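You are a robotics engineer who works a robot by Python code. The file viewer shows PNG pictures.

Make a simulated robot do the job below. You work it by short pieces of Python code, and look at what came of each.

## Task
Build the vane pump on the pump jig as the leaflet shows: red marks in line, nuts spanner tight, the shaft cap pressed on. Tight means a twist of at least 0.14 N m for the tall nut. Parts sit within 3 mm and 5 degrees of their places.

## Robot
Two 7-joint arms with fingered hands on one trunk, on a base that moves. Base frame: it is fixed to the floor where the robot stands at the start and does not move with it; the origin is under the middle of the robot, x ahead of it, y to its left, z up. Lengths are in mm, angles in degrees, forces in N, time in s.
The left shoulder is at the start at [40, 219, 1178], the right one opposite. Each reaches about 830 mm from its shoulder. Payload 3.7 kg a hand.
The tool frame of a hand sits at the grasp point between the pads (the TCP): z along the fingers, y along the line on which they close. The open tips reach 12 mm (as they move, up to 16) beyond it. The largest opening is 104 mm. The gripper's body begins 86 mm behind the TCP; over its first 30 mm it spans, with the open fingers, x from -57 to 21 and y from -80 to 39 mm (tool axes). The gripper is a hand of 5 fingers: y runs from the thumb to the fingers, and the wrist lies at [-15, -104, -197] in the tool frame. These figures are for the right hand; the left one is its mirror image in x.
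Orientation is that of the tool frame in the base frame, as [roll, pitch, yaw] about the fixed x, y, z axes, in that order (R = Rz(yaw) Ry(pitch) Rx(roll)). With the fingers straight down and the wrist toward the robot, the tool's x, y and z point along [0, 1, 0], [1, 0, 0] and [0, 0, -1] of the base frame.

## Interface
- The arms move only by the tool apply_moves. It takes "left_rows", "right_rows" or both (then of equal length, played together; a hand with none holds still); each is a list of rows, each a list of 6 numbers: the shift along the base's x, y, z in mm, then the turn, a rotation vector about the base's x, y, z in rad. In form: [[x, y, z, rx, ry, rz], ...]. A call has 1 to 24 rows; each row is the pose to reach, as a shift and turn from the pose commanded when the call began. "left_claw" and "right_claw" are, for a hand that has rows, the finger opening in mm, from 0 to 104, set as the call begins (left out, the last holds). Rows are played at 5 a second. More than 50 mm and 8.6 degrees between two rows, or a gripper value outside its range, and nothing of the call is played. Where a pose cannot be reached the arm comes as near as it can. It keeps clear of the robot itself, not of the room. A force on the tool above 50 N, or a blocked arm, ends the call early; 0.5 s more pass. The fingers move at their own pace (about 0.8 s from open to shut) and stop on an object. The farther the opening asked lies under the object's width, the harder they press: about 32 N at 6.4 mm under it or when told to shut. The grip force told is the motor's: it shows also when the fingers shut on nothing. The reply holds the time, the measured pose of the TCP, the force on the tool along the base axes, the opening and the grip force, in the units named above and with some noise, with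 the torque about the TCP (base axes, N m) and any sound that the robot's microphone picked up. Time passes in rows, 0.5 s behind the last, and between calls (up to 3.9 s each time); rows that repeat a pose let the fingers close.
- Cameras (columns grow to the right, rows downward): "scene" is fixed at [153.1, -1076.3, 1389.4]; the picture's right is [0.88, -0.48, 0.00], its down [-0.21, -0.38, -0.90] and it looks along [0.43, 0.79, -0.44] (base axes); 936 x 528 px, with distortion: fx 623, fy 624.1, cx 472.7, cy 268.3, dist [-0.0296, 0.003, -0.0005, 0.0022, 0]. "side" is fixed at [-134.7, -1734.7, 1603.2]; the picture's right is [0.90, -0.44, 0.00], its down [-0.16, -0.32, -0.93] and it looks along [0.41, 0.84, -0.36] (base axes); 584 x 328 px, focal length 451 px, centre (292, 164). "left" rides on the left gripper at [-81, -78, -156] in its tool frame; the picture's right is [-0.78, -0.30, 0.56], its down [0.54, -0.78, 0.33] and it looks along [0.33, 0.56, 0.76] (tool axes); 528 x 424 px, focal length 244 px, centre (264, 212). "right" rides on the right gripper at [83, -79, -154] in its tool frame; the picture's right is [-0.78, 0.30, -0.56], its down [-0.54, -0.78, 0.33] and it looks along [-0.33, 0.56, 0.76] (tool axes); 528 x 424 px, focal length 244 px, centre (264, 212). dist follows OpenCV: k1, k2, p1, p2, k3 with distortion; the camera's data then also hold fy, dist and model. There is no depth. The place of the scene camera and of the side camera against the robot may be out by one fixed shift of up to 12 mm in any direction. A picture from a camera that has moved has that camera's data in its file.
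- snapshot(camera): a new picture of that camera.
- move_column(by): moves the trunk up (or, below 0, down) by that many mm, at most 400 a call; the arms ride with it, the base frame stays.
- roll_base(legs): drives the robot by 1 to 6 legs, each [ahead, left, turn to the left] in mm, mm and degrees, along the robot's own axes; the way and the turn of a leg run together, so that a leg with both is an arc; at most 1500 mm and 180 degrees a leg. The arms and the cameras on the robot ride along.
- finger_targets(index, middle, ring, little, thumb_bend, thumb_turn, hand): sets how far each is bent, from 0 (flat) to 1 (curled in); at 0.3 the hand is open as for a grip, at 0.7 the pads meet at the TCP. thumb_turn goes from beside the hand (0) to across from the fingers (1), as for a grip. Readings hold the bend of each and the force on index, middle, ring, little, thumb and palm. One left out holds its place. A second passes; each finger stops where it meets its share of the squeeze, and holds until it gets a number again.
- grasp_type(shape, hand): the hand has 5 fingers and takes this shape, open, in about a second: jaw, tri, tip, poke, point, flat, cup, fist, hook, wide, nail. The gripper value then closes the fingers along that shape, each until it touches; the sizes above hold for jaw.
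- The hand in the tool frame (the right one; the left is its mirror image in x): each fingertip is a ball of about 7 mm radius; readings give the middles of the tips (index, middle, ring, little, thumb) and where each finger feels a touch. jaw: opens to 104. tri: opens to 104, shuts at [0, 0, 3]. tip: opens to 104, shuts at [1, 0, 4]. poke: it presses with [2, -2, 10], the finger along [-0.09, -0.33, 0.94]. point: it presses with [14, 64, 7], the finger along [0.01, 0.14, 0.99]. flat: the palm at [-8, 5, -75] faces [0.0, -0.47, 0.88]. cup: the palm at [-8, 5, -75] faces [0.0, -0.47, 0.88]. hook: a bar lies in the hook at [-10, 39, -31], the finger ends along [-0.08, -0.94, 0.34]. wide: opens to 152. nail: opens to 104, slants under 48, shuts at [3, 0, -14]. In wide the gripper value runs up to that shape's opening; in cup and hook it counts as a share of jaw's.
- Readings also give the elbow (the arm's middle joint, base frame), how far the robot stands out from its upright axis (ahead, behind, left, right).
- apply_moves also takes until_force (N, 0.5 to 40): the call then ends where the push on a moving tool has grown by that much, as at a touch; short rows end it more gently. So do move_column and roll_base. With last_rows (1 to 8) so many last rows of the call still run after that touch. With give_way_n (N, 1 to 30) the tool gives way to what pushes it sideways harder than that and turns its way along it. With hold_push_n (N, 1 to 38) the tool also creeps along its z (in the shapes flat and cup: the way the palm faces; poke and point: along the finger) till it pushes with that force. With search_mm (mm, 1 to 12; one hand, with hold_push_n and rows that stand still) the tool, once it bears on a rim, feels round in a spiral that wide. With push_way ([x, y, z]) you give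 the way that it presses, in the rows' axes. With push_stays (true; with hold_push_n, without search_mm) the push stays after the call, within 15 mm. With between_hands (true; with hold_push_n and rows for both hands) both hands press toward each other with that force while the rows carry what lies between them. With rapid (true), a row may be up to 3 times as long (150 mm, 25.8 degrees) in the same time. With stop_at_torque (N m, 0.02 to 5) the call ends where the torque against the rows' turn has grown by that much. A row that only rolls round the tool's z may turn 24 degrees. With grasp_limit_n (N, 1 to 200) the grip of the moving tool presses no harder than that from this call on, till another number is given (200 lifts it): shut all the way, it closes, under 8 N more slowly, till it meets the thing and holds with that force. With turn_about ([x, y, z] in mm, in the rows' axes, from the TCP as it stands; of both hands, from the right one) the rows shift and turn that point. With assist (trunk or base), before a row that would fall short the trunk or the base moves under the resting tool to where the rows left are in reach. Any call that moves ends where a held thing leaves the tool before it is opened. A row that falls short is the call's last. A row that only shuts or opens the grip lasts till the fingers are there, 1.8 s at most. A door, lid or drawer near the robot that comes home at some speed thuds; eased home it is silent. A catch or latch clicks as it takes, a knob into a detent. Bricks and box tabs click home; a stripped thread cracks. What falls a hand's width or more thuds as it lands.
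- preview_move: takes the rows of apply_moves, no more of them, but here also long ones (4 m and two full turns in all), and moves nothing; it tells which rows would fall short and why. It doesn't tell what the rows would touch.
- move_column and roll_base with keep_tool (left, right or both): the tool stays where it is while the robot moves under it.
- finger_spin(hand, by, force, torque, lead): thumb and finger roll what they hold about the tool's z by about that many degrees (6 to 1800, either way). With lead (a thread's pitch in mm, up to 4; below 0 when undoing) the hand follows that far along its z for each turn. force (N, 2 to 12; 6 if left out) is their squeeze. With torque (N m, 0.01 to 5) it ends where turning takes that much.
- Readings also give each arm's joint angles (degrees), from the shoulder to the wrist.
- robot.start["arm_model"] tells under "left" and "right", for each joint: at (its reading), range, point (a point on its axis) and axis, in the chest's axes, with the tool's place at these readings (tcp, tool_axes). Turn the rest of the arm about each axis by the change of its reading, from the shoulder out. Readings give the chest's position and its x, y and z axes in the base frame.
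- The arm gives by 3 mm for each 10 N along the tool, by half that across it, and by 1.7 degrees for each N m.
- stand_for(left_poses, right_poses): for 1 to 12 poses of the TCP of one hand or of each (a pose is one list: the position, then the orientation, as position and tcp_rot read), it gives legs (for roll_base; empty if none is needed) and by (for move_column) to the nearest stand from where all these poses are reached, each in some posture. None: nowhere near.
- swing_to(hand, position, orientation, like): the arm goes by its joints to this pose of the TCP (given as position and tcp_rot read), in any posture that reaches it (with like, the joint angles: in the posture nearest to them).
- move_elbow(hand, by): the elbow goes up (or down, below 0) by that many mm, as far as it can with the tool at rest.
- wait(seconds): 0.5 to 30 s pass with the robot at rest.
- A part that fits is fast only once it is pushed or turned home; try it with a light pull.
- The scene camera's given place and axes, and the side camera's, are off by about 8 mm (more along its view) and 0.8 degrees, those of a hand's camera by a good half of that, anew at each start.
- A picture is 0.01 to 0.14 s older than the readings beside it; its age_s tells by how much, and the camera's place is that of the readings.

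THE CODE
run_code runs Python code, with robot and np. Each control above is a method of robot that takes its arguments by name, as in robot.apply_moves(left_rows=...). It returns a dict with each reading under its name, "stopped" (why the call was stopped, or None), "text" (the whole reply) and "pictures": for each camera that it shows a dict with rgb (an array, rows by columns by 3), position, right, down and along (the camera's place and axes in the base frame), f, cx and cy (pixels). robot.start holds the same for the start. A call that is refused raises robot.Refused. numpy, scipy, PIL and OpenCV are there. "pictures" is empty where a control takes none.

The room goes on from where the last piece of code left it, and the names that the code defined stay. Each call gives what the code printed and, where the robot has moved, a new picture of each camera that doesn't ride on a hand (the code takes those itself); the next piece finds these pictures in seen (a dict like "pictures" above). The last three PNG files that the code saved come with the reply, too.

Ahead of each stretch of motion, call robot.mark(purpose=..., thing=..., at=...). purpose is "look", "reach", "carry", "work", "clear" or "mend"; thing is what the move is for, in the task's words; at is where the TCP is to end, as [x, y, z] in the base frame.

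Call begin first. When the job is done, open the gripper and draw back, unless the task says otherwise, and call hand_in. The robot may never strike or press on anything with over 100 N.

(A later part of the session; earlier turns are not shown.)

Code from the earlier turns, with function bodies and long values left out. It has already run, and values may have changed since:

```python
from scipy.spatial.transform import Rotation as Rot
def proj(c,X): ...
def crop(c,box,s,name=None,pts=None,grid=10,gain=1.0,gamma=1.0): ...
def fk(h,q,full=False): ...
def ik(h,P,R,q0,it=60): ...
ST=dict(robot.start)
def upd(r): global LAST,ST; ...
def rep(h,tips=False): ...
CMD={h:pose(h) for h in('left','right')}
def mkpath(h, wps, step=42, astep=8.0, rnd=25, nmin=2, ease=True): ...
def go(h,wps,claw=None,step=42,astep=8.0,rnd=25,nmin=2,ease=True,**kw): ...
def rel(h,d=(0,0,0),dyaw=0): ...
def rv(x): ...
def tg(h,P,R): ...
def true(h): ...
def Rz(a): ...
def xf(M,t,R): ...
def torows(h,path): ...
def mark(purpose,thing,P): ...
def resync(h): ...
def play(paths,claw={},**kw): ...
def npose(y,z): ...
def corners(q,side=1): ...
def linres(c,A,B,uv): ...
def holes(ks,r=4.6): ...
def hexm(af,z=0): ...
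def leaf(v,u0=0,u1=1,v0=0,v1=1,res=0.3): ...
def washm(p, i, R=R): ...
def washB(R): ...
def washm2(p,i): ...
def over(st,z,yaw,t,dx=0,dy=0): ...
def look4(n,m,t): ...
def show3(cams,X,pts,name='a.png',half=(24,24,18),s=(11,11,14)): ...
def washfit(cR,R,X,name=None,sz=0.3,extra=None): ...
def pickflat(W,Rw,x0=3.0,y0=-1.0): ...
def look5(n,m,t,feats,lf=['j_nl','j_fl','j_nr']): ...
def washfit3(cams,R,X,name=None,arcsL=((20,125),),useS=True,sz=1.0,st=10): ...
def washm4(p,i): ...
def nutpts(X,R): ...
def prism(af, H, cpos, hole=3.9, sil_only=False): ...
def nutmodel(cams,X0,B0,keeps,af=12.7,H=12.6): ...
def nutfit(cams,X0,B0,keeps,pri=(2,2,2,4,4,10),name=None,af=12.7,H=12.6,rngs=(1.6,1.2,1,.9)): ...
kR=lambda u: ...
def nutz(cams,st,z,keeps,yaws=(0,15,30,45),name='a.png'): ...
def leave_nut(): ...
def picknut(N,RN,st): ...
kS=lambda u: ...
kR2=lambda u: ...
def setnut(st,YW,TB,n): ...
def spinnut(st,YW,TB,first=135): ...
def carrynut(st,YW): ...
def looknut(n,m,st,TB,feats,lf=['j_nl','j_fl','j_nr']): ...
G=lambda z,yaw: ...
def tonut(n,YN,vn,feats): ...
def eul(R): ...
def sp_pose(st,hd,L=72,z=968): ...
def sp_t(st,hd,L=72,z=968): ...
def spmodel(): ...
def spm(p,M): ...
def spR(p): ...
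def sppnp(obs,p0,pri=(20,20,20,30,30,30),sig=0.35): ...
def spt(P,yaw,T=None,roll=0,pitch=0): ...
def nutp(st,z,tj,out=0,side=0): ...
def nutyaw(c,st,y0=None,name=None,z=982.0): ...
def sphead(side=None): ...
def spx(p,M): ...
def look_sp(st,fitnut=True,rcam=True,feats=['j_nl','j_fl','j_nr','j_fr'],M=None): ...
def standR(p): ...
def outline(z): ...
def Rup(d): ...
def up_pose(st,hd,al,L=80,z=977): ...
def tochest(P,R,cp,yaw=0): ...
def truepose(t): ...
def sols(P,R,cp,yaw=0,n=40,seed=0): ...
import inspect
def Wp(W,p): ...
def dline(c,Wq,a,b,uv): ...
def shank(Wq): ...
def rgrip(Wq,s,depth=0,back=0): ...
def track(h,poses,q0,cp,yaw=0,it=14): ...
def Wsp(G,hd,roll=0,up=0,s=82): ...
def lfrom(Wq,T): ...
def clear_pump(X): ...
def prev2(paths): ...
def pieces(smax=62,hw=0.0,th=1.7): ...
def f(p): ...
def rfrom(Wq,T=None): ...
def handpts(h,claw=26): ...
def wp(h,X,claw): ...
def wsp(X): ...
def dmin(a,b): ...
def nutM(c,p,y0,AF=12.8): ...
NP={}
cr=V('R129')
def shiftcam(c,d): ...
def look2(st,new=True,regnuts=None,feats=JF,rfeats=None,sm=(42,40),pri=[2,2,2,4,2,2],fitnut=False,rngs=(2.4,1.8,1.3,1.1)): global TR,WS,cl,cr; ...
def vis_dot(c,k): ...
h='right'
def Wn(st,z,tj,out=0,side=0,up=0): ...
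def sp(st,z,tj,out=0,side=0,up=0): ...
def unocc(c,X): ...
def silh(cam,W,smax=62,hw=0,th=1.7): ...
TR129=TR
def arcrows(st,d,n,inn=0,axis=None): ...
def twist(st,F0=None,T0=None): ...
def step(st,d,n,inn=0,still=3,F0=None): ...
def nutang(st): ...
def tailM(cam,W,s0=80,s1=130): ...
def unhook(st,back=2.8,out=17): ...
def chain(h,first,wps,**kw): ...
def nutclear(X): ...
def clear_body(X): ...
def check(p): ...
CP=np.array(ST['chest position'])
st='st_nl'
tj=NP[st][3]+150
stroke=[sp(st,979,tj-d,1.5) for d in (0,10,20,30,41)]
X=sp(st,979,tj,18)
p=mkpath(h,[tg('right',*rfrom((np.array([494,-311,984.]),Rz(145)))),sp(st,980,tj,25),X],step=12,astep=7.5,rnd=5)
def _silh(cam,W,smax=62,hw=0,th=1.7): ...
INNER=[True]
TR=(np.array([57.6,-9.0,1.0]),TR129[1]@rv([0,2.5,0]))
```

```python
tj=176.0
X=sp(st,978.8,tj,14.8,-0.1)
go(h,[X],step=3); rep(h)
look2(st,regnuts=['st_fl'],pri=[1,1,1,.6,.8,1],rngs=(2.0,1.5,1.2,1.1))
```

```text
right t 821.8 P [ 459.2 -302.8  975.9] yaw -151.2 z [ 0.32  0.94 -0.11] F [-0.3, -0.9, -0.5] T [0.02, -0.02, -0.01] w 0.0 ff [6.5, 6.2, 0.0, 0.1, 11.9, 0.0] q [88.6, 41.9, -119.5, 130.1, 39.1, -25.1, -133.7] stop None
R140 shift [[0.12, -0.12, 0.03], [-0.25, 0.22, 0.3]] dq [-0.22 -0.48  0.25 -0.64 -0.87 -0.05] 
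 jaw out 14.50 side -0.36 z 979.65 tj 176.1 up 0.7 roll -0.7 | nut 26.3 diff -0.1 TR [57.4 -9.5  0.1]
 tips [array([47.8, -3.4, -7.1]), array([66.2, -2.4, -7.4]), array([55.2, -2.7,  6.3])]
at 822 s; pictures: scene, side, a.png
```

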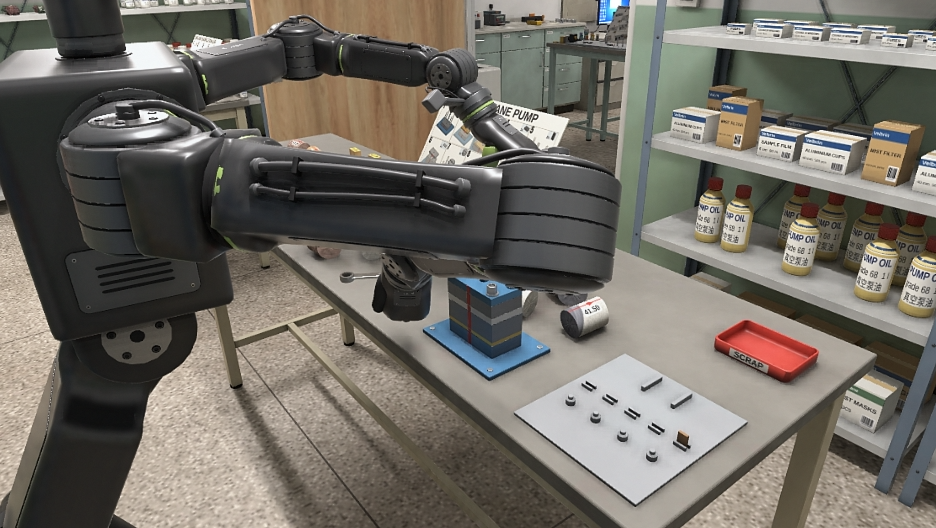

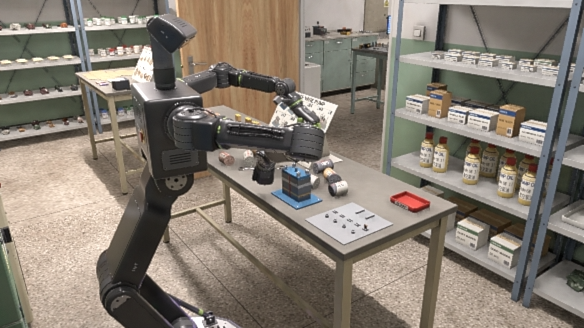

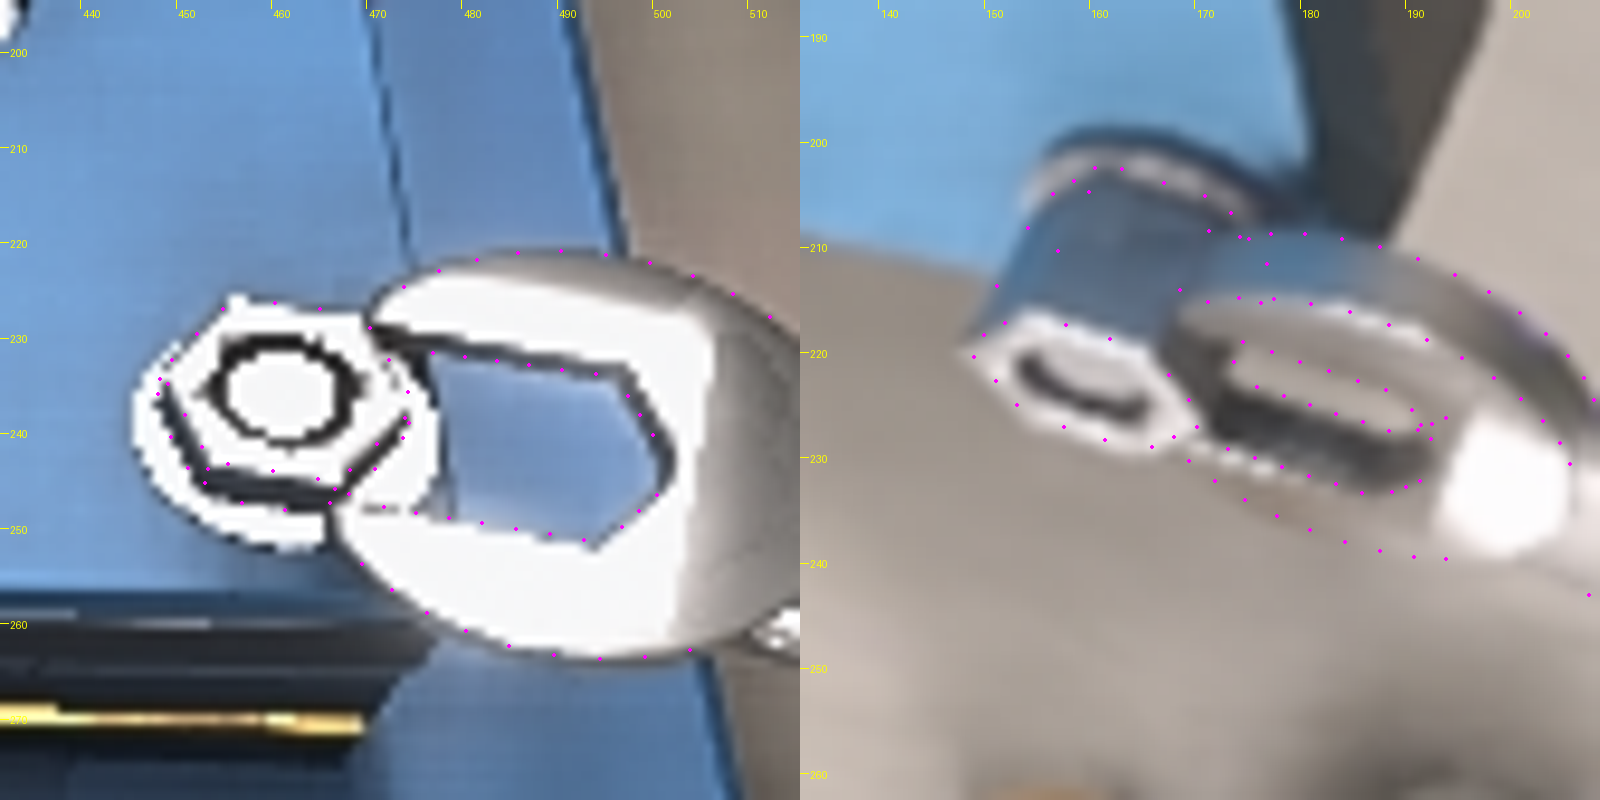

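```python
def slidein(st,out,side,z,tz=979.0,thr=3.5,lead=0.0):
    R=CMD['right'][1]@TR[1]; a,b=R[:,0],R[:,1]; D=out-1.3; dz=np.array([0,0,tz-z])
    ds=[0.2,1.2,2.8,5,7.5,10,12]; ds=[d for d in ds if d<D-0.5]+[D]
    p=[rel('right',(-side+lead)*b-a*d+dz*min(1,k/5)) for k,d in enumerate(ds)]
    play({'right':p},until_force=thr); rep('right'); return LAST.get('stopped') is None
ok=slidein(st,14.5,-0.36,979.65)
look2(st,regnuts=['st_fl'],pri=[1,1,1,.6,.8,1],rngs=(2.0,1.5,1.2,1.1))
```

```text
right t 823.7 P [ 472.4 -306.   976.4] yaw -151.1 z [ 0.32  0.94 -0.11] F [-0.3, 0.1, -0.3] T [0.02, -0.02, 0.0] w 0.0 ff [6.6, 6.2, 0.0, 0.0, 12.1, 0.0] q [91.0, 41.1, -121.4, 127.6, 41.8, -22.1, -135.3] stop None
R141 shift [[0.12, -0.12, 0.03], [-0.33, 0.04, -0.03]] dq [ 0.24  0.52 -0.23  0.78  0.13  1.35] 
 jaw out 1.19 side 0.39 z 979.12 tj 177.5 up 0.8 roll 0.2 | nut 26.3 diff 1.3 TR [57.5 -9.3  0.7]
 tips [array([47.8, -4.1, -6.7]), array([66.3, -3.6, -7. ]), array([56.9, -3.2,  6.9])]
at 824 s; pictures: scene, side, a.png
```

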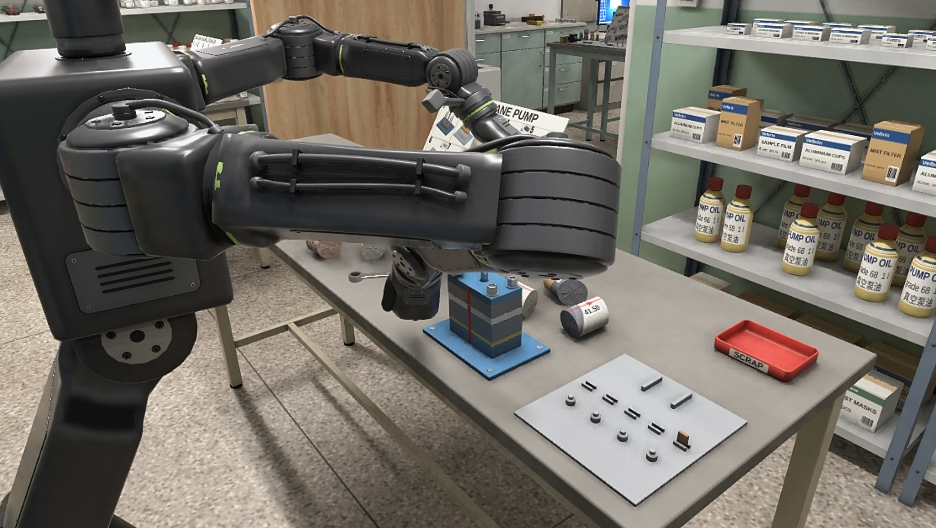

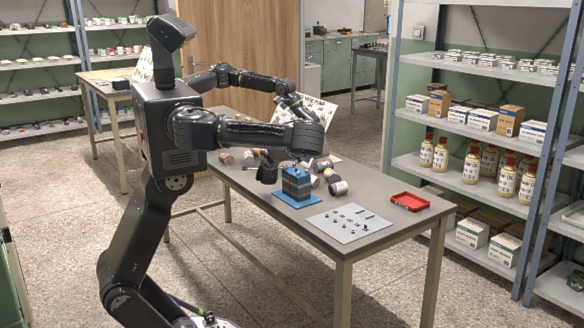

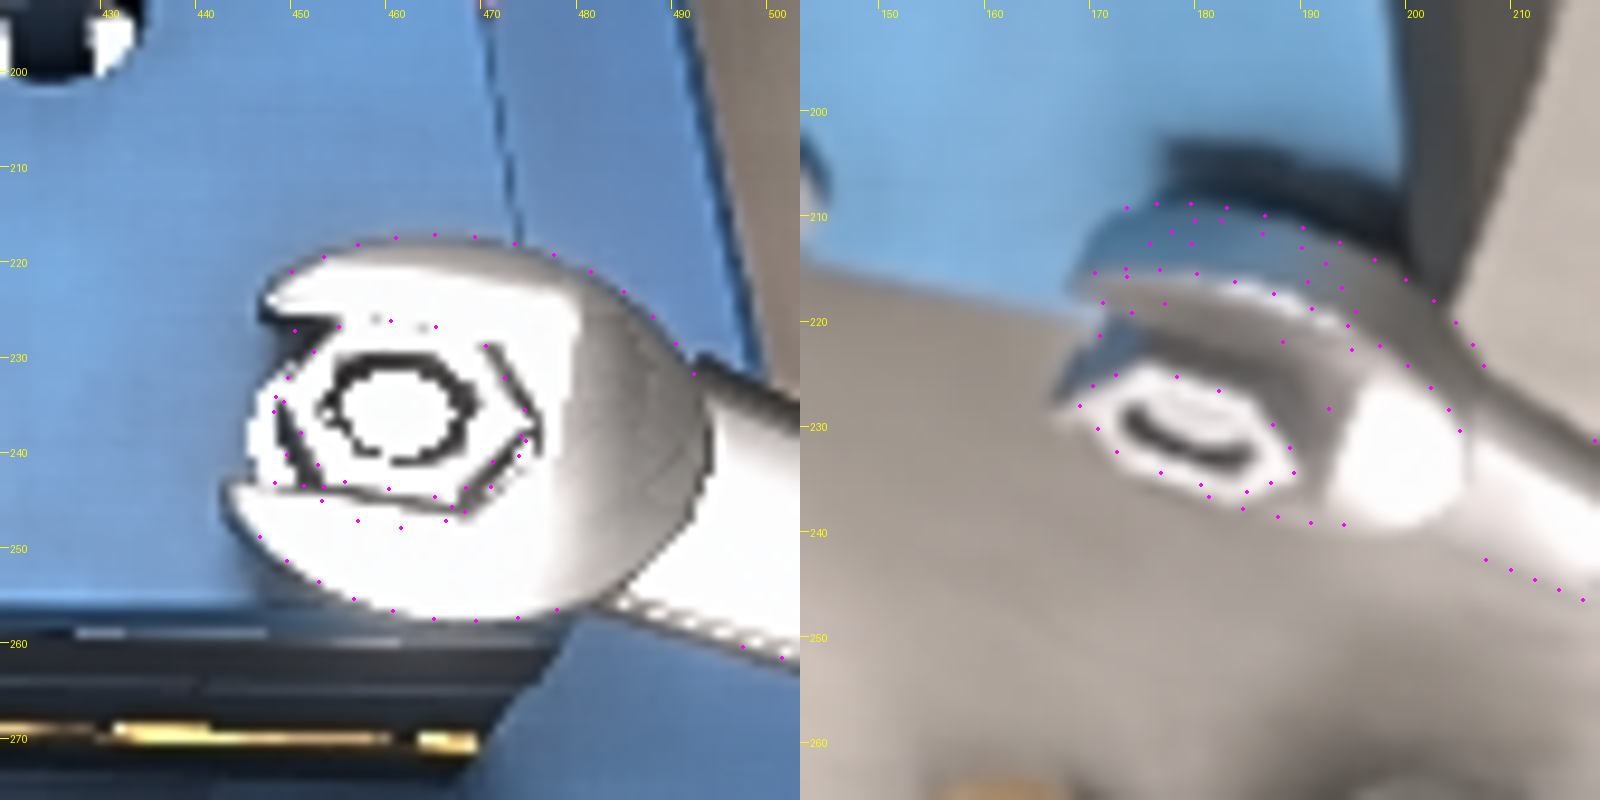

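```python
def stroke(st,d,n,still=3,guard=5.5):
    p=arcrows(st,d,n); play({'right':p+[p[-1]]*still},until_force=guard); return twist(st)
print(ST['right_touch'])
mark('work','nut',arcrows(st,34,1)[-1])
a=stroke(st,34,8); rep(h,True); print(ST['right_touch'],ST['right_elbow'])
look2(st,regnuts=['st_fl'],pri=[1,1,1,.6,.8,1],rngs=(2.0,1.5,1.2,1.1))
```

```text
[[8.4, 0.1, 4.0], [-8.9, 1.2, 3.4], None, None, [-0.3, -3.0, 2.8]]
t 826.1 meanF [-2.82 -2.4  -0.93] F [-3.3, -3.2, -1.1] T [-0.04 -0.04  0.03] rxF 0.219 total 0.249 ff [6.4, 7.4, 0.1, 0.0, 12.9, 0.0] None None
right t 826.1 P [ 489.4 -277.5  974.8] yaw 174.2 z [ 0.79  0.6  -0.11] F [-3.3, -3.2, -1.1] T [-0.04, -0.04, 0.03] w 0.0 ff [6.4, 7.4, 0.1, 0.0, 12.9, 0.0] q [67.8, 26.4, -100.9, 131.3, 16.8, -70.8, -98.3] stop None
  tips [[7.3, 5.0, 4.1], [-9.2, 5.9, 3.5], [-24.8, -3.9, -66.7], [-36.2, -6.2, -71.4], [-1.1, -8.7, 1.9]] bend [0.7, 0.7, 1.0, 1.0, 0.68, 1.0]
[[8.1, 0.5, 3.7], [-8.1, 1.9, 2.7], None, None, [0.1, -2.8, 2.6]] [412.8, -671.2, 1118.4]
R142 shift [[0.18, -0.06, 0.01], [-0.01, -0.07, -0.12]] dq [ 0.51  0.07  0.32  0.34 -1.55  1.05] 
 jaw out 0.93 side 0.49 z 978.88 tj 144.5 up 2.4 roll 0.3 | nut 26.3 diff 28.3 TR [57.7 -9.7  1.1]
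 tips [array([49.6, -4.3, -9.3]), array([66.2, -4.4, -9.2]), array([57.2, -3.8,  5. ])]
at 826 s; pictures: scene, side, a.png
```

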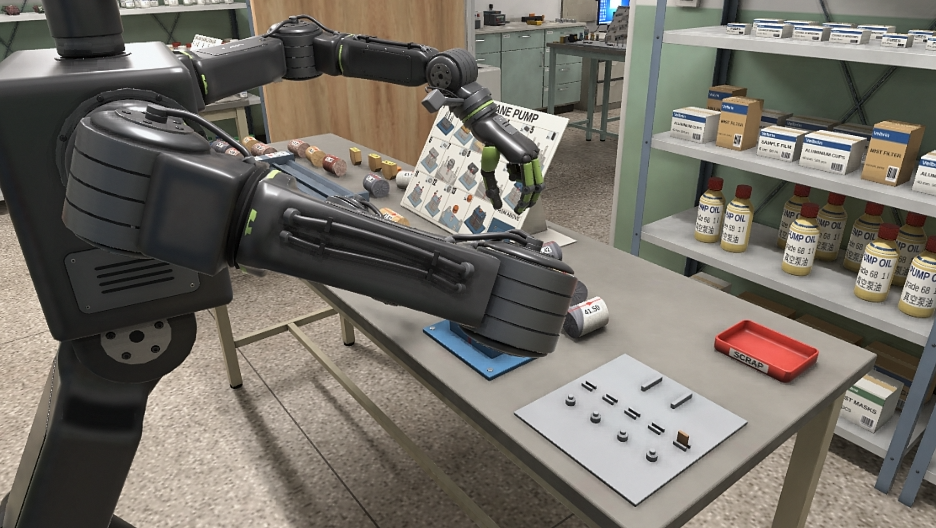

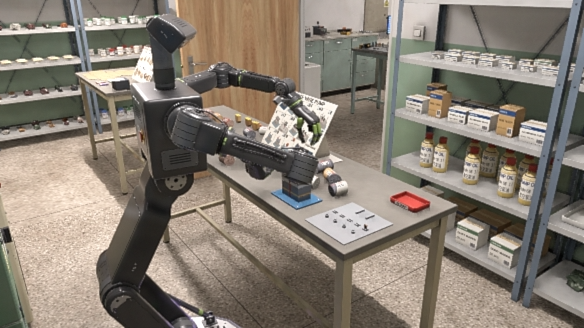

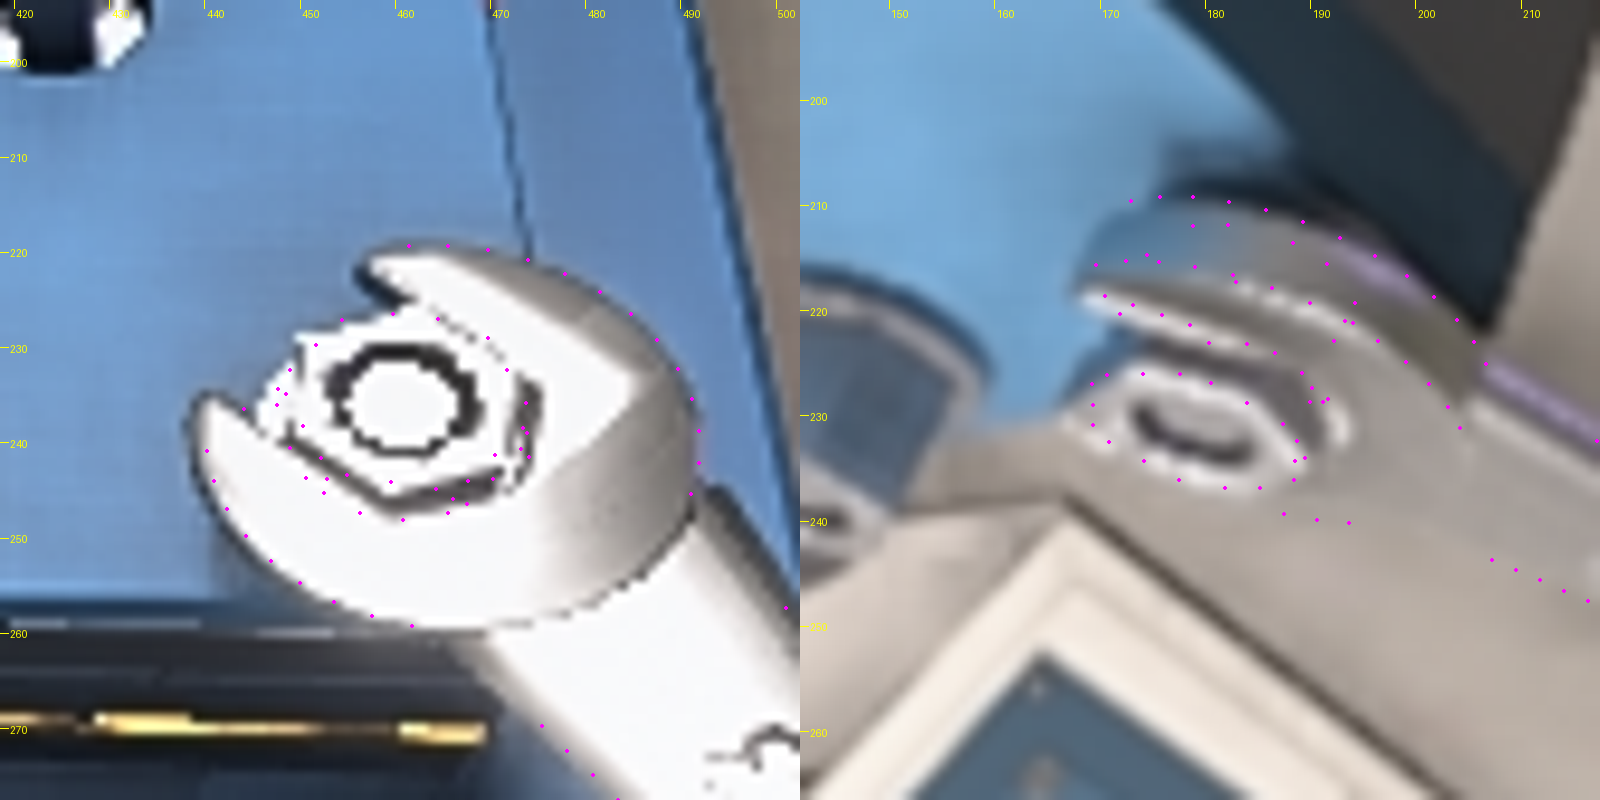

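```python
NP['st_nl'][3]=54.5
TR=(np.array([57.6,-9.5,0.5]),TR[1]@rv([0,1.5,0])@Rz(-1.2))
u=unhook('st_nl',2.8,16); st='st_nr'; tj=NP[st][3]+210
X=sp(st,979,tj,17)
p=chain(h,u,[tg('right',*rfrom((np.array([503,-311,979.]),Rz(150)))),tg('right',*rfrom((np.array([500,-365,979.]),Rz(180)))),sp(st,979,tj-3,30,-3),X],step=16,astep=6,rnd=8)
check(p); print(len(p))
strk=[sp(st,979,tj-d,1.5) for d in (0,10,20,30,39)]
prev2({h:p[5:]+strk})
q=np.array(ST['right_joint angles'])
for X_ in p+strk:
    q,e,m=ik('right',*tochest(X_[0],X_[1],CP),q,it=12); print(np.round(q),round(e,1))
```

```text
[ 494. -277.  976.] nuts [ 0.  20.1 61.1 72.8 30.1] hand-body 28 hand-nuts 36 L-R 137
[ 493. -278.  976.] nuts [ 0.  20.1 61.  72.5 29.8] hand-body 28 hand-nuts 36 L-R 138
[ 491. -277.  976.] nuts [ 0.  21.6 62.5 74.5 31.8] hand-body 30 hand-nuts 38 L-R 139
[ 488. -274.  976.] nuts [ 0.  24.7 65.5 78.3 35.8] hand-body 34 hand-nuts 42 L-R 142
[ 483. -271.  975.] nuts [ 0.  29.4 69.8 83.7 41.3] hand-body 39 hand-nuts 47 L-R 146
[ 480. -269.  975.] nuts [ 3.1 33.3 73.4 88.1 45.8] hand-body 43 hand-nuts 52 L-R 149
[ 472. -269.  975.] nuts [ 8.5 40.1 76.9 93.2 51.3] hand-body 49 hand-nuts 57 L-R 157
[ 464. -279.  975.] nuts [ 8.8 44.  72.9 91.3 50.5] hand-body 49 hand-nuts 58 L-R 166
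[ 460. -294.  975.] nuts [ 6.7 44.8 63.  83.5 44.7] hand-body 46 hand-nuts 54 L-R 171
[ 457. -309.  975.] nuts [10.7 47.6 54.  77.  41.2] hand-body 47 hand-nuts 53 L-R 178
[ 453. -324.  975.] nuts [17.6 52.3 46.1 71.9 40.1] hand-body 52 hand-nuts 56 L-R 186
[ 450. -339.  975.] nuts [25.8 58.4 39.3 68.3 39.5] hand-body 58 hand-nuts 61 L-R 194
[ 449. -355.  975.] nuts [33.5 63.5 32.3 64.  38.9] hand-body 61 hand-nuts 67 L-R 201
[ 452. -370.  975.] nuts [40.2 67.  23.6 57.6 36.9] hand-body 61 hand-nuts 71 L-R 206
[ 455. -385.  975.] nuts [47.8 71.7 16.3 52.7 37.3] hand-body 60 hand-nuts 66 L-R 211
[ 457. -400.  975.] nuts [56.  77.6 11.7 49.6 40.2] hand-body 60 hand-nuts 63 L-R 215
[ 460. -415.  975.] nuts [64.7 84.5 11.1 48.5 45. ] hand-body 58 hand-nuts 63 L-R 219
[ 463. -430.  975.] nuts [73.2 91.4 13.6 48.6 50.6] hand-body 58 hand-nuts 64 L-R 216
[ 472. -433.  975.] nuts [72.7 88.3  8.2 41.1 46.5] hand-body 51 hand-nuts 57 L-R 207
[ 478. -433.  975.] nuts [71.1 85.   3.3 35.9 42.8] hand-body 47 hand-nuts 51 L-R 202
20
right hand would fall short: row 9, 10, 11, 12, 13, 14, 15, 16, 17, 18, 19, 20 (row 9: joint 3 at its end (1 is at the shoulder); short by 5.0 mm and 2.0 degrees; another posture of the arm reaches the last pose; with assist the robot looks for a place from which the rows are in reach)
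right fingertips at the last pose, as now bent (base frame): [[494.0, -384.0, 969.0], [479.0, -379.0, 969.0], [441.0, -438.0, 989.0], [429.0, -438.0, 993.0], [487.0, -382.0, 983.0]]
[  67.   27. -101.  131.   15.  -71. -100.] 0.0
[  67.   28. -101.  131.   15.  -70. -101.] 0.0
[  66.   28. -100.  132.   15.  -70. -102.] 0.0
[  65.   27. -100.  132.   15.  -71. -102.] 0.0
[  64.   26. -100.  132.   14.  -72. -102.] 0.0
[  64.   26.  -99.  132.   14.  -73. -102.] 0.0
[  63.   27. -100.  133.   13.  -72. -104.] 0.0
[  65.   31. -101.  136.   15.  -66. -108.] 0.0
[  67.   38. -103.  137.   18.  -57. -114.] 0.0
[  71.   44. -105.  137.   22.  -47. -121.] 0.0
[  76.   48. -110.  136.   28.  -38. -130.] 0.0
[  84.   52. -117.  135.   36.  -28. -140.] 0.0
[  96.   51. -130.  132.   47.  -17. -151.] 0.0
[ 111.   44. -147.  129.   51.   -0. -153.] 15.6
[ 118.   41. -147.  125.   25.   11. -130.] 84.6
[ 116.   44. -147.  120.   -5.   19. -106.] 55.1
[ 112.   48. -147.  114.  -20.   30.  -97.] 1.3
[ 106.   52. -138.  109.  -30.   40.  -94.] 0.0
[ 100.   53. -129.  105.  -36.   48.  -91.] 0.0
[  95.   54. -122.  103.  -40.   52.  -89.] 0.0
[  90.   52. -116.  100.  -42.   54.  -86.] 0.0
[  89.   57. -114.  108.  -49.   44.  -74.] 0.0
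[  88.   59. -115.  116.  -59.   33.  -58.] 0.0
[  91.   59. -120.  123.  -79.   22.  -32.] 0.0
[  87.   59. -118.  128. -114.   21.    9.] 0.0
at 826 s; pictures: scene, side
```

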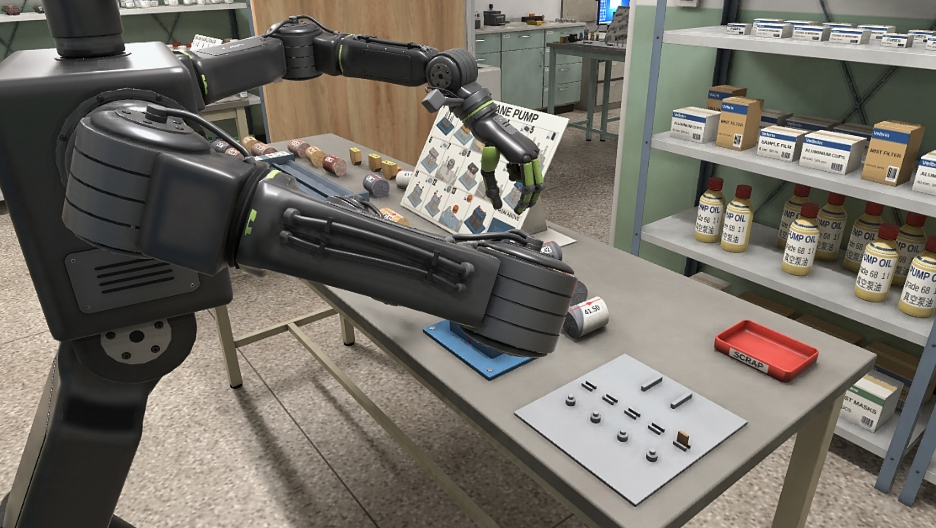

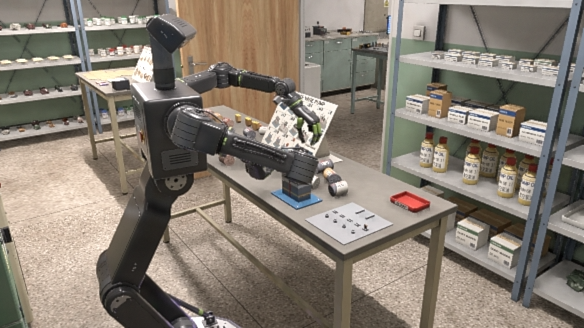

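```python
def fkw(h,q,cp=None,yaw=0):
    P,R,ps,ax=fk(h,q,True); cp=CP if cp is None else cp; return Rz(yaw)@P+cp,Rz(yaw)@R,ps@Rz(yaw).T+cp
u=unhook('st_nl',2.8,16); a_=(u[-1][1]@TR[1])[:,0]
u+=[(u[-1][0]+a_*8+[0,0,6],u[-1][1]),(u[-1][0]+a_*16+[0,0,18],u[-1][1]),(u[-1][0]+a_*19+[0,0,24],u[-1][1])]
q=np.array(ST['right_joint angles'])
for X_ in u: q,e,m=ik('right',*tochest(X_[0],X_[1],CP),q,it=10)
q0=q; Xe=sp(st,995,tj,36)
for guess in ([88,50,-112,103,-42,54,-86],[80,55,-100,103,-55,54,-70]):
    q1,e,m=ik('right',*tochest(Xe[0],Xe[1],CP),guess,it=8); print(np.round(q0),np.round(q1),e)
    pp=[fkw('right',q0+(q1-q0)*t)[:2] for t in np.linspace(0,1,11)]
    check(pp); print([np.round(P+R@TR[0]) for P,R in pp[::2]],[np.round(P+R@(TR[0]+TR[1]@Rz(-15)@[160,0,0])) for P,R in pp[::2]])
    prev2({h:pp[1:]+[sp(st,979,tj,17)]+strk})
print(eul(Xe[1]))
```

```text
[  66.   22.  -98.  135.   17.  -80. -100.] [  92.   60. -115.  107.  -46.   55.  -84.] 3.025114619751198e-13
[ 464. -258.  999.] nuts [ 27.4  53.7  91.2 108.1  67. ] hand-body 65 hand-nuts 71 L-R 155
[ 489. -245. 1017.] nuts [ 33.5  46.  100.4 106.2  66.3] hand-body 58 hand-nuts 62 L-R 126
[ 508. -239. 1037.] nuts [ 54.7  53.5 115.7 114.2  79.8] hand-body 49 hand-nuts 52 L-R 101
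[ 519. -237. 1054.] nuts [ 76.1  69.6 130.7 125.5  95.8] hand-body 51 hand-nuts 49 L-R 85
[ 522. -242. 1066.] nuts [ 90.8  82.8 140.6 134.  107.4] hand-body 48 hand-nuts 41 L-R 77
[ 519. -253. 1070.] nuts [ 95.6  88.6 141.6 135.4 110.3] hand-body 44 hand-nuts 36 L-R 78
[ 511. -272. 1066.] nuts [ 88.9  85.2 131.5 126.8 102.2] hand-body 40 hand-nuts 31 L-R 90
[ 501. -300. 1053.] nuts [ 72.2  74.5 109.1 107.3  83.2] hand-body 35 hand-nuts 24 L-R 112
[ 489. -338. 1034.] nuts [57.4 63.1 74.9 78.8 57.9] hand-body 27 hand-nuts 32 L-R 146
[ 476. -386. 1012.] nuts [47.9 61.9 36.  50.6 39.9] hand-body 33 hand-nuts 36 L-R 182
[ 462. -444.  991.] nuts [ 84.1 102.2  23.2  55.6  61.3] hand-body 66 hand-nuts 70 L-R 217
[array([ 502., -302., 1005.]), array([ 551., -278., 1038.]), array([ 573., -270., 1071.]), array([ 567., -285., 1078.]), array([ 545., -333., 1048.]), array([ 517., -424.,  997.])] [array([ 399., -180., 1001.]), array([ 430., -173., 1045.]), array([ 430., -198., 1067.]), array([ 411., -256., 1055.]), array([ 389., -351., 1021.]), array([ 366., -479.,  993.])]
every row is in reach
right fingertips at the last pose, as now bent (base frame): [[494.0, -384.0, 969.0], [479.0, -379.0, 969.0], [441.0, -438.0, 989.0], [429.0, -438.0, 993.0], [487.0, -382.0, 983.0]]
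[  66.   22.  -98.  135.   17.  -80. -100.] [ 80.  61. -99. 107. -53.  60. -78.] 4.097915430935349e-13
[ 464. -258.  999.] nuts [ 27.4  53.7  91.2 108.1  67. ] hand-body 65 hand-nuts 71 L-R 155
[ 491. -243. 1023.] nuts [ 37.6  48.3 103.2 108.4  69.1] hand-body 59 hand-nuts 64 L-R 122
[ 511. -235. 1049.] nuts [ 64.3  62.1 122.4 120.2  87.4] hand-body 58 hand-nuts 58 L-R 94
[ 522. -234. 1073.] nuts [ 90.7  84.  141.5 135.9 108.5] hand-body 63 hand-nuts 59 L-R 75
[ 524. -239. 1089.] nuts [109.6 102.1 155.2 148.6 124.4] hand-body 58 hand-nuts 51 L-R 67
[ 519. -250. 1096.] nuts [117.1 110.8 159.  153.2 130.4] hand-body 56 hand-nuts 46 L-R 63
[ 509. -268. 1090.] nuts [111.6 108.  150.1 146.1 123.6] hand-body 52 hand-nuts 47 L-R 70
[ 497. -295. 1074.] nuts [ 93.4  94.3 126.9 126.  103.4] hand-body 46 hand-nuts 40 L-R 94
[ 485. -333. 1049.] nuts [70.9 76.  89.9 94.  73.4] hand-body 39 hand-nuts 38 L-R 133
[ 474. -382. 1019.] nuts [52.6 66.2 44.6 58.5 46.5] hand-body 35 hand-nuts 36 L-R 181
[ 462. -444.  991.] nuts [ 84.1 102.2  23.2  55.6  61.3] hand-body 66 hand-nuts 70 L-R 217
[array([ 502., -302., 1005.]), array([ 554., -275., 1048.]), array([ 575., -267., 1091.]), array([ 565., -281., 1101.]), array([ 542., -327., 1063.]), array([ 517., -424.,  997.])] [array([ 399., -180., 1001.]), array([ 434., -170., 1062.]), array([ 432., -195., 1096.]), array([ 409., -251., 1083.]), array([ 385., -346., 1036.]), array([ 366., -479.,  993.])]
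every row is in reach
right fingertips at the last pose, as now bent (base frame): [[494.0, -384.0, 969.0], [479.0, -379.0, 969.0], [441.0, -438.0, 989.0], [429.0, -438.0, 993.0], [487.0, -382.0, 983.0]]
[-97.53660255352784, 3.512534856132007, 18.126710061015544]
at 826 s; pictures: scene, side
```

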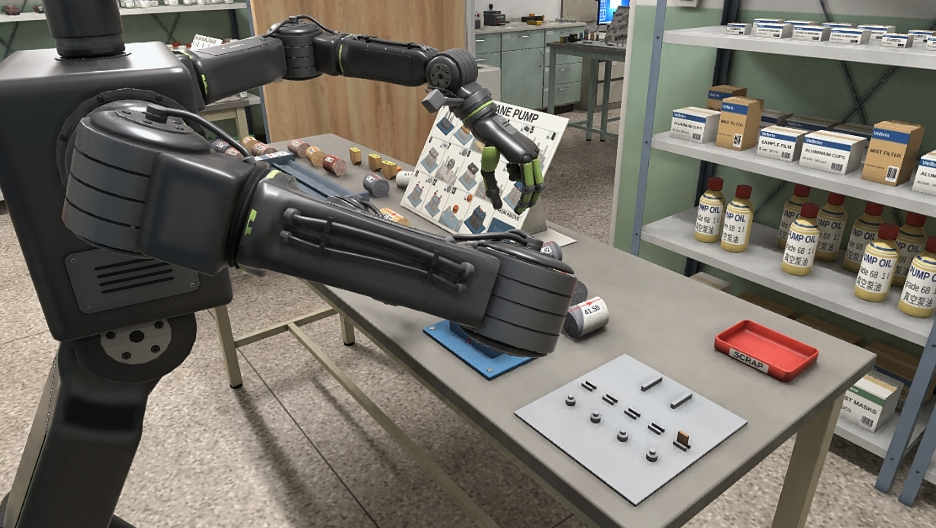

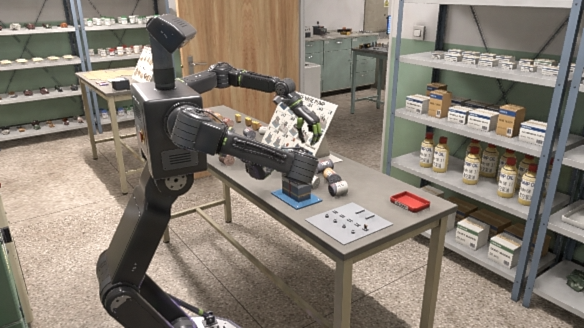

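```python
pp=[fkw('right',q0+(q1-q0)*t)[:2] for t in np.linspace(0,1,15)]
X=sp(st,979.3,tj,18)
p=u[1:8]+pp[1:-1]+[sp(st,995,tj-0.5,35),sp(st,985,tj,27),sp(st,980.5,tj,21),X]
p[0]=u[1]
print(len(p)); prv=CMD[h]
for X_ in p: print('%.0f/%.1f'%(np.linalg.norm(X_[0]-prv[0]),np.degrees(Rot.from_matrix(X_[1]@prv[1].T).magnitude())),end=' '); prv=X_
print(); check(p[-8:])
r=robot.preview_move(right_rows=torows(h,p)); print(r['text'])
```

```text
24
3/2.8 2/0.0 4/0.0 5/0.0 5/0.0 10/0.0 14/0.0 31/7.7 26/7.4 23/7.1 19/6.8 14/6.7 10/6.6 10/6.6 14/6.7 20/6.9 27/7.2 33/7.6 40/8.0 45/8.5 49/8.8 13/0.5 7/0.0 3/0.0 
[ 496. -300. 1071.] nuts [ 90.1  91.7 122.5 122.   99.6] hand-body 46 hand-nuts 38 L-R 99
[ 487. -326. 1053.] nuts [73.8 78.4 95.9 99.1 77.9] hand-body 40 hand-nuts 37 L-R 127
[ 479. -360. 1032.] nuts [60.1 68.3 64.  73.  56.5] hand-body 34 hand-nuts 31 L-R 161
[ 471. -399. 1011.] nuts [54.  70.8 33.5 51.1 44. ] hand-body 41 hand-nuts 45 L-R 192
[ 463. -443.  991.] nuts [ 83.2 101.1  22.3  54.8  60.2] hand-body 65 hand-nuts 69 L-R 217
[ 470. -439.  981.] nuts [77.5 93.8 12.5 45.8 52.1] hand-body 56 hand-nuts 61 L-R 210
[ 474. -435.  977.] nuts [73.6 88.5  6.8 39.8 46.5] hand-body 50 hand-nuts 55 L-R 205
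[ 477. -434.  975.] nuts [71.7 85.9  4.1 36.9 43.7] hand-body 47 hand-nuts 52 L-R 203
every row is in reach
right fingertips at the last pose, as now bent (base frame): [[479.0, -428.0, 969.0], [464.0, -434.0, 970.0], [472.0, -503.0, 991.0], [463.0, -511.0, 995.0], [473.0, -431.0, 983.0]]
at 826 s; pictures: scene, side
```

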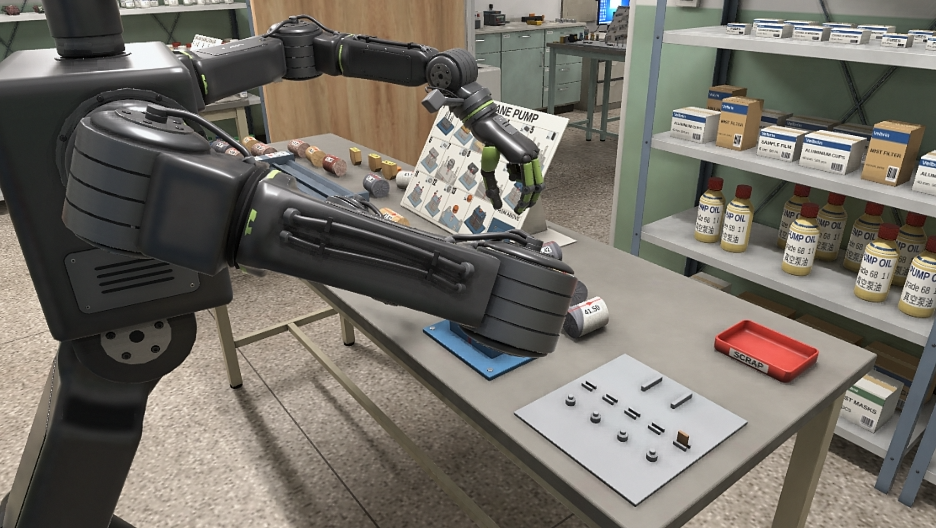

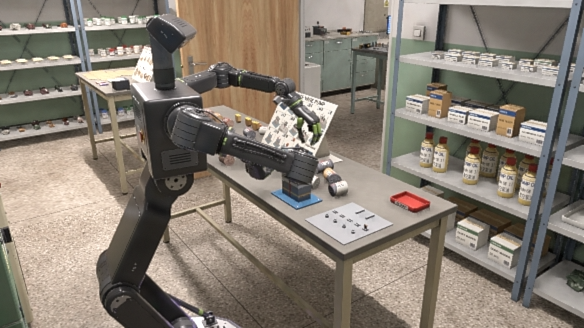

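```python
ts=[.06,.135,.21,.29,.37,.45,.53,.605,.675,.74,.80,.86,.915,.962,.99]
pp=[fkw('right',q0+(q1-q0)*t)[:2] for t in ts]
X=sp(st,983,tj,25)
p=u[1:8]+pp+[sp(st,989,tj,31),X]
prv=CMD[h]
for X_ in p: print('%.0f/%.1f'%(np.linalg.norm(X_[0]-prv[0]),np.degrees(Rot.from_matrix(X_[1]@prv[1].T).magnitude())),end=' '); prv=X_
r=robot.preview_move(right_rows=torows(h,p)); print(len(p),r['text'][:200])
if r['text'].startswith('every row'):
    mark('reach','nut',X); play({h:p}); rep(h,True); print(ST['right_touch'],ST['right_elbow'])
    look2(st,regnuts=['st_nr','st_fr'],pri=[2,2,2,1.5,2,2],rngs=(3.0,2.2,1.6,1.2,1.1),fitnut=True)
```

```text
3/2.8 2/0.0 4/0.0 5/0.0 5/0.0 10/0.0 14/0.0 27/6.5 28/7.8 24/7.5 21/7.7 15/7.5 11/7.4 12/7.4 17/7.1 23/6.9 27/6.7 30/6.5 34/6.8 35/6.5 32/5.8 20/3.5 10/1.3 8/0.0 24 every row is in reach
right fingertips at the last pose, as now bent (base frame): [[474.0, -433.0, 973.0], [459.0, -438.0, 973.0], [467.0, -507.0, 995.0], [457.0, -515.0, 998.0], [467.0, -435.0, 987.
right t 831.4 P [ 467.2 -438.1  979.5] yaw -106.1 z [-0.34  0.93 -0.14] F [0.2, 0.1, -1.3] T [-0.03, -0.04, 0.02] w 0.0 ff [6.1, 6.6, 0.0, 0.0, 12.0, 0.0] q [99.2, 53.8, -125.0, 104.8, -38.5, 53.4, -87.2] stop None
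  tips [[9.4, 5.7, 4.3], [-9.2, 5.9, 3.5], [-24.8, -3.9, -66.7], [-36.2, -6.2, -71.4], [-0.4, -8.6, 2.1]] bend [0.7, 0.7, 1.0, 1.0, 0.68, 1.0]
[[8.6, 0.0, 4.4], [-7.9, 0.5, 3.1], None, None, [-0.3, -3.4, 3.3]] [341.4, -793.3, 1251.5]
nut yaw [4.6]
R143 shift [[-0.12, -0.31, 0.2], [-0.27, -0.12, -0.03]] dq [ 0.02  0.02 -1.41 -0.86 -2.69  1.17] 
 jaw out 24.82 side -0.81 z 981.60 tj 217.0 up 3.5 roll -0.1 | nut 5.8 diff 1.2 TR [57.8 -8.1  0.7]
 tips [array([47.3, -4.7, -9.8]), array([65.9, -4.7, -9.2]), array([56.5, -4.6,  5.1])]
at 831 s; pictures: scene, side, a.png
```

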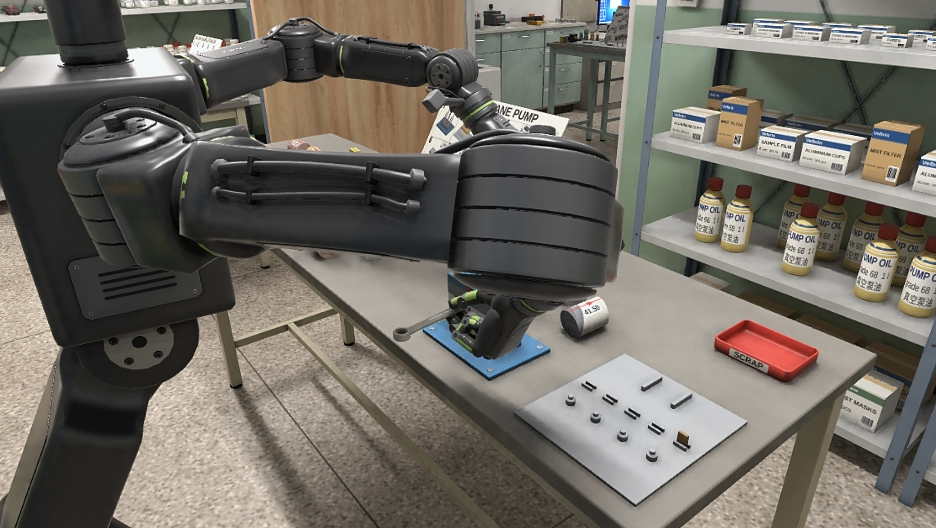

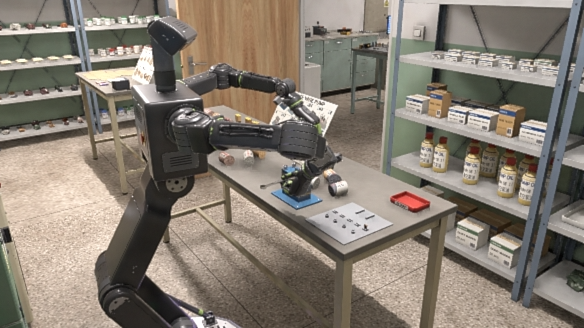

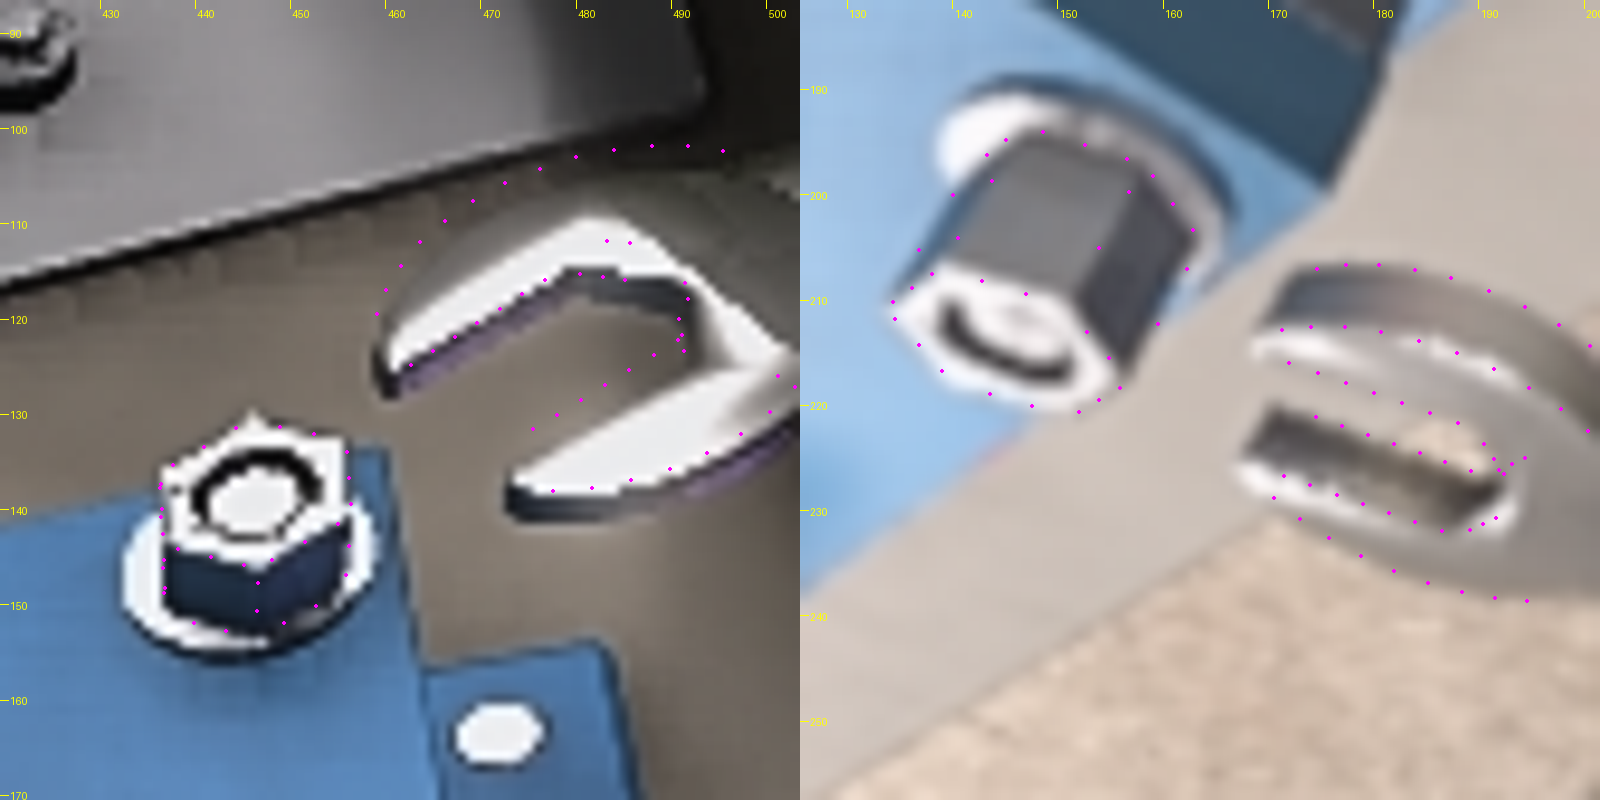

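```python
_s=inspect.getsource(_silh).replace(">4]",">2.0]"); exec(_s)
Pc=np.array([83,-79,-154.]); d=TR[0]-Pc; d/=np.linalg.norm(d)
TR=(TR[0]+d*2.2,TR[1]@rv([0,2.0,0])@Rz(-0.5))
look2(st,new=False,regnuts=['st_nr','st_fr'],pri=[2,2,2,1.,1.,1.5],rngs=(1.8,1.4,1.2,1.1)); print(TR)
```

```text
R143 shift [[-0.12, -0.31, 0.2], [-0.27, -0.12, -0.03]] dq [-0.01  0.48 -0.24  0.21 -1.29 -0.36] 
 jaw out 24.46 side -2.71 z 980.23 tj 216.2 up 2.8 roll -0.2 | nut 5.8 diff 0.4 TR [57.6 -7.   3.2]
 tips [array([47.3, -1.6, -7.9]), array([65.9, -1.4, -7.1]), array([56.4, -1.4,  7. ])]
(array([57.61, -7.04,  3.16]), array([[-0.96,  0.29, -0.05],
       [ 0.08,  0.1 , -0.99],
       [-0.28, -0.95, -0.12]]))
at 831 s; pictures: a.png
```

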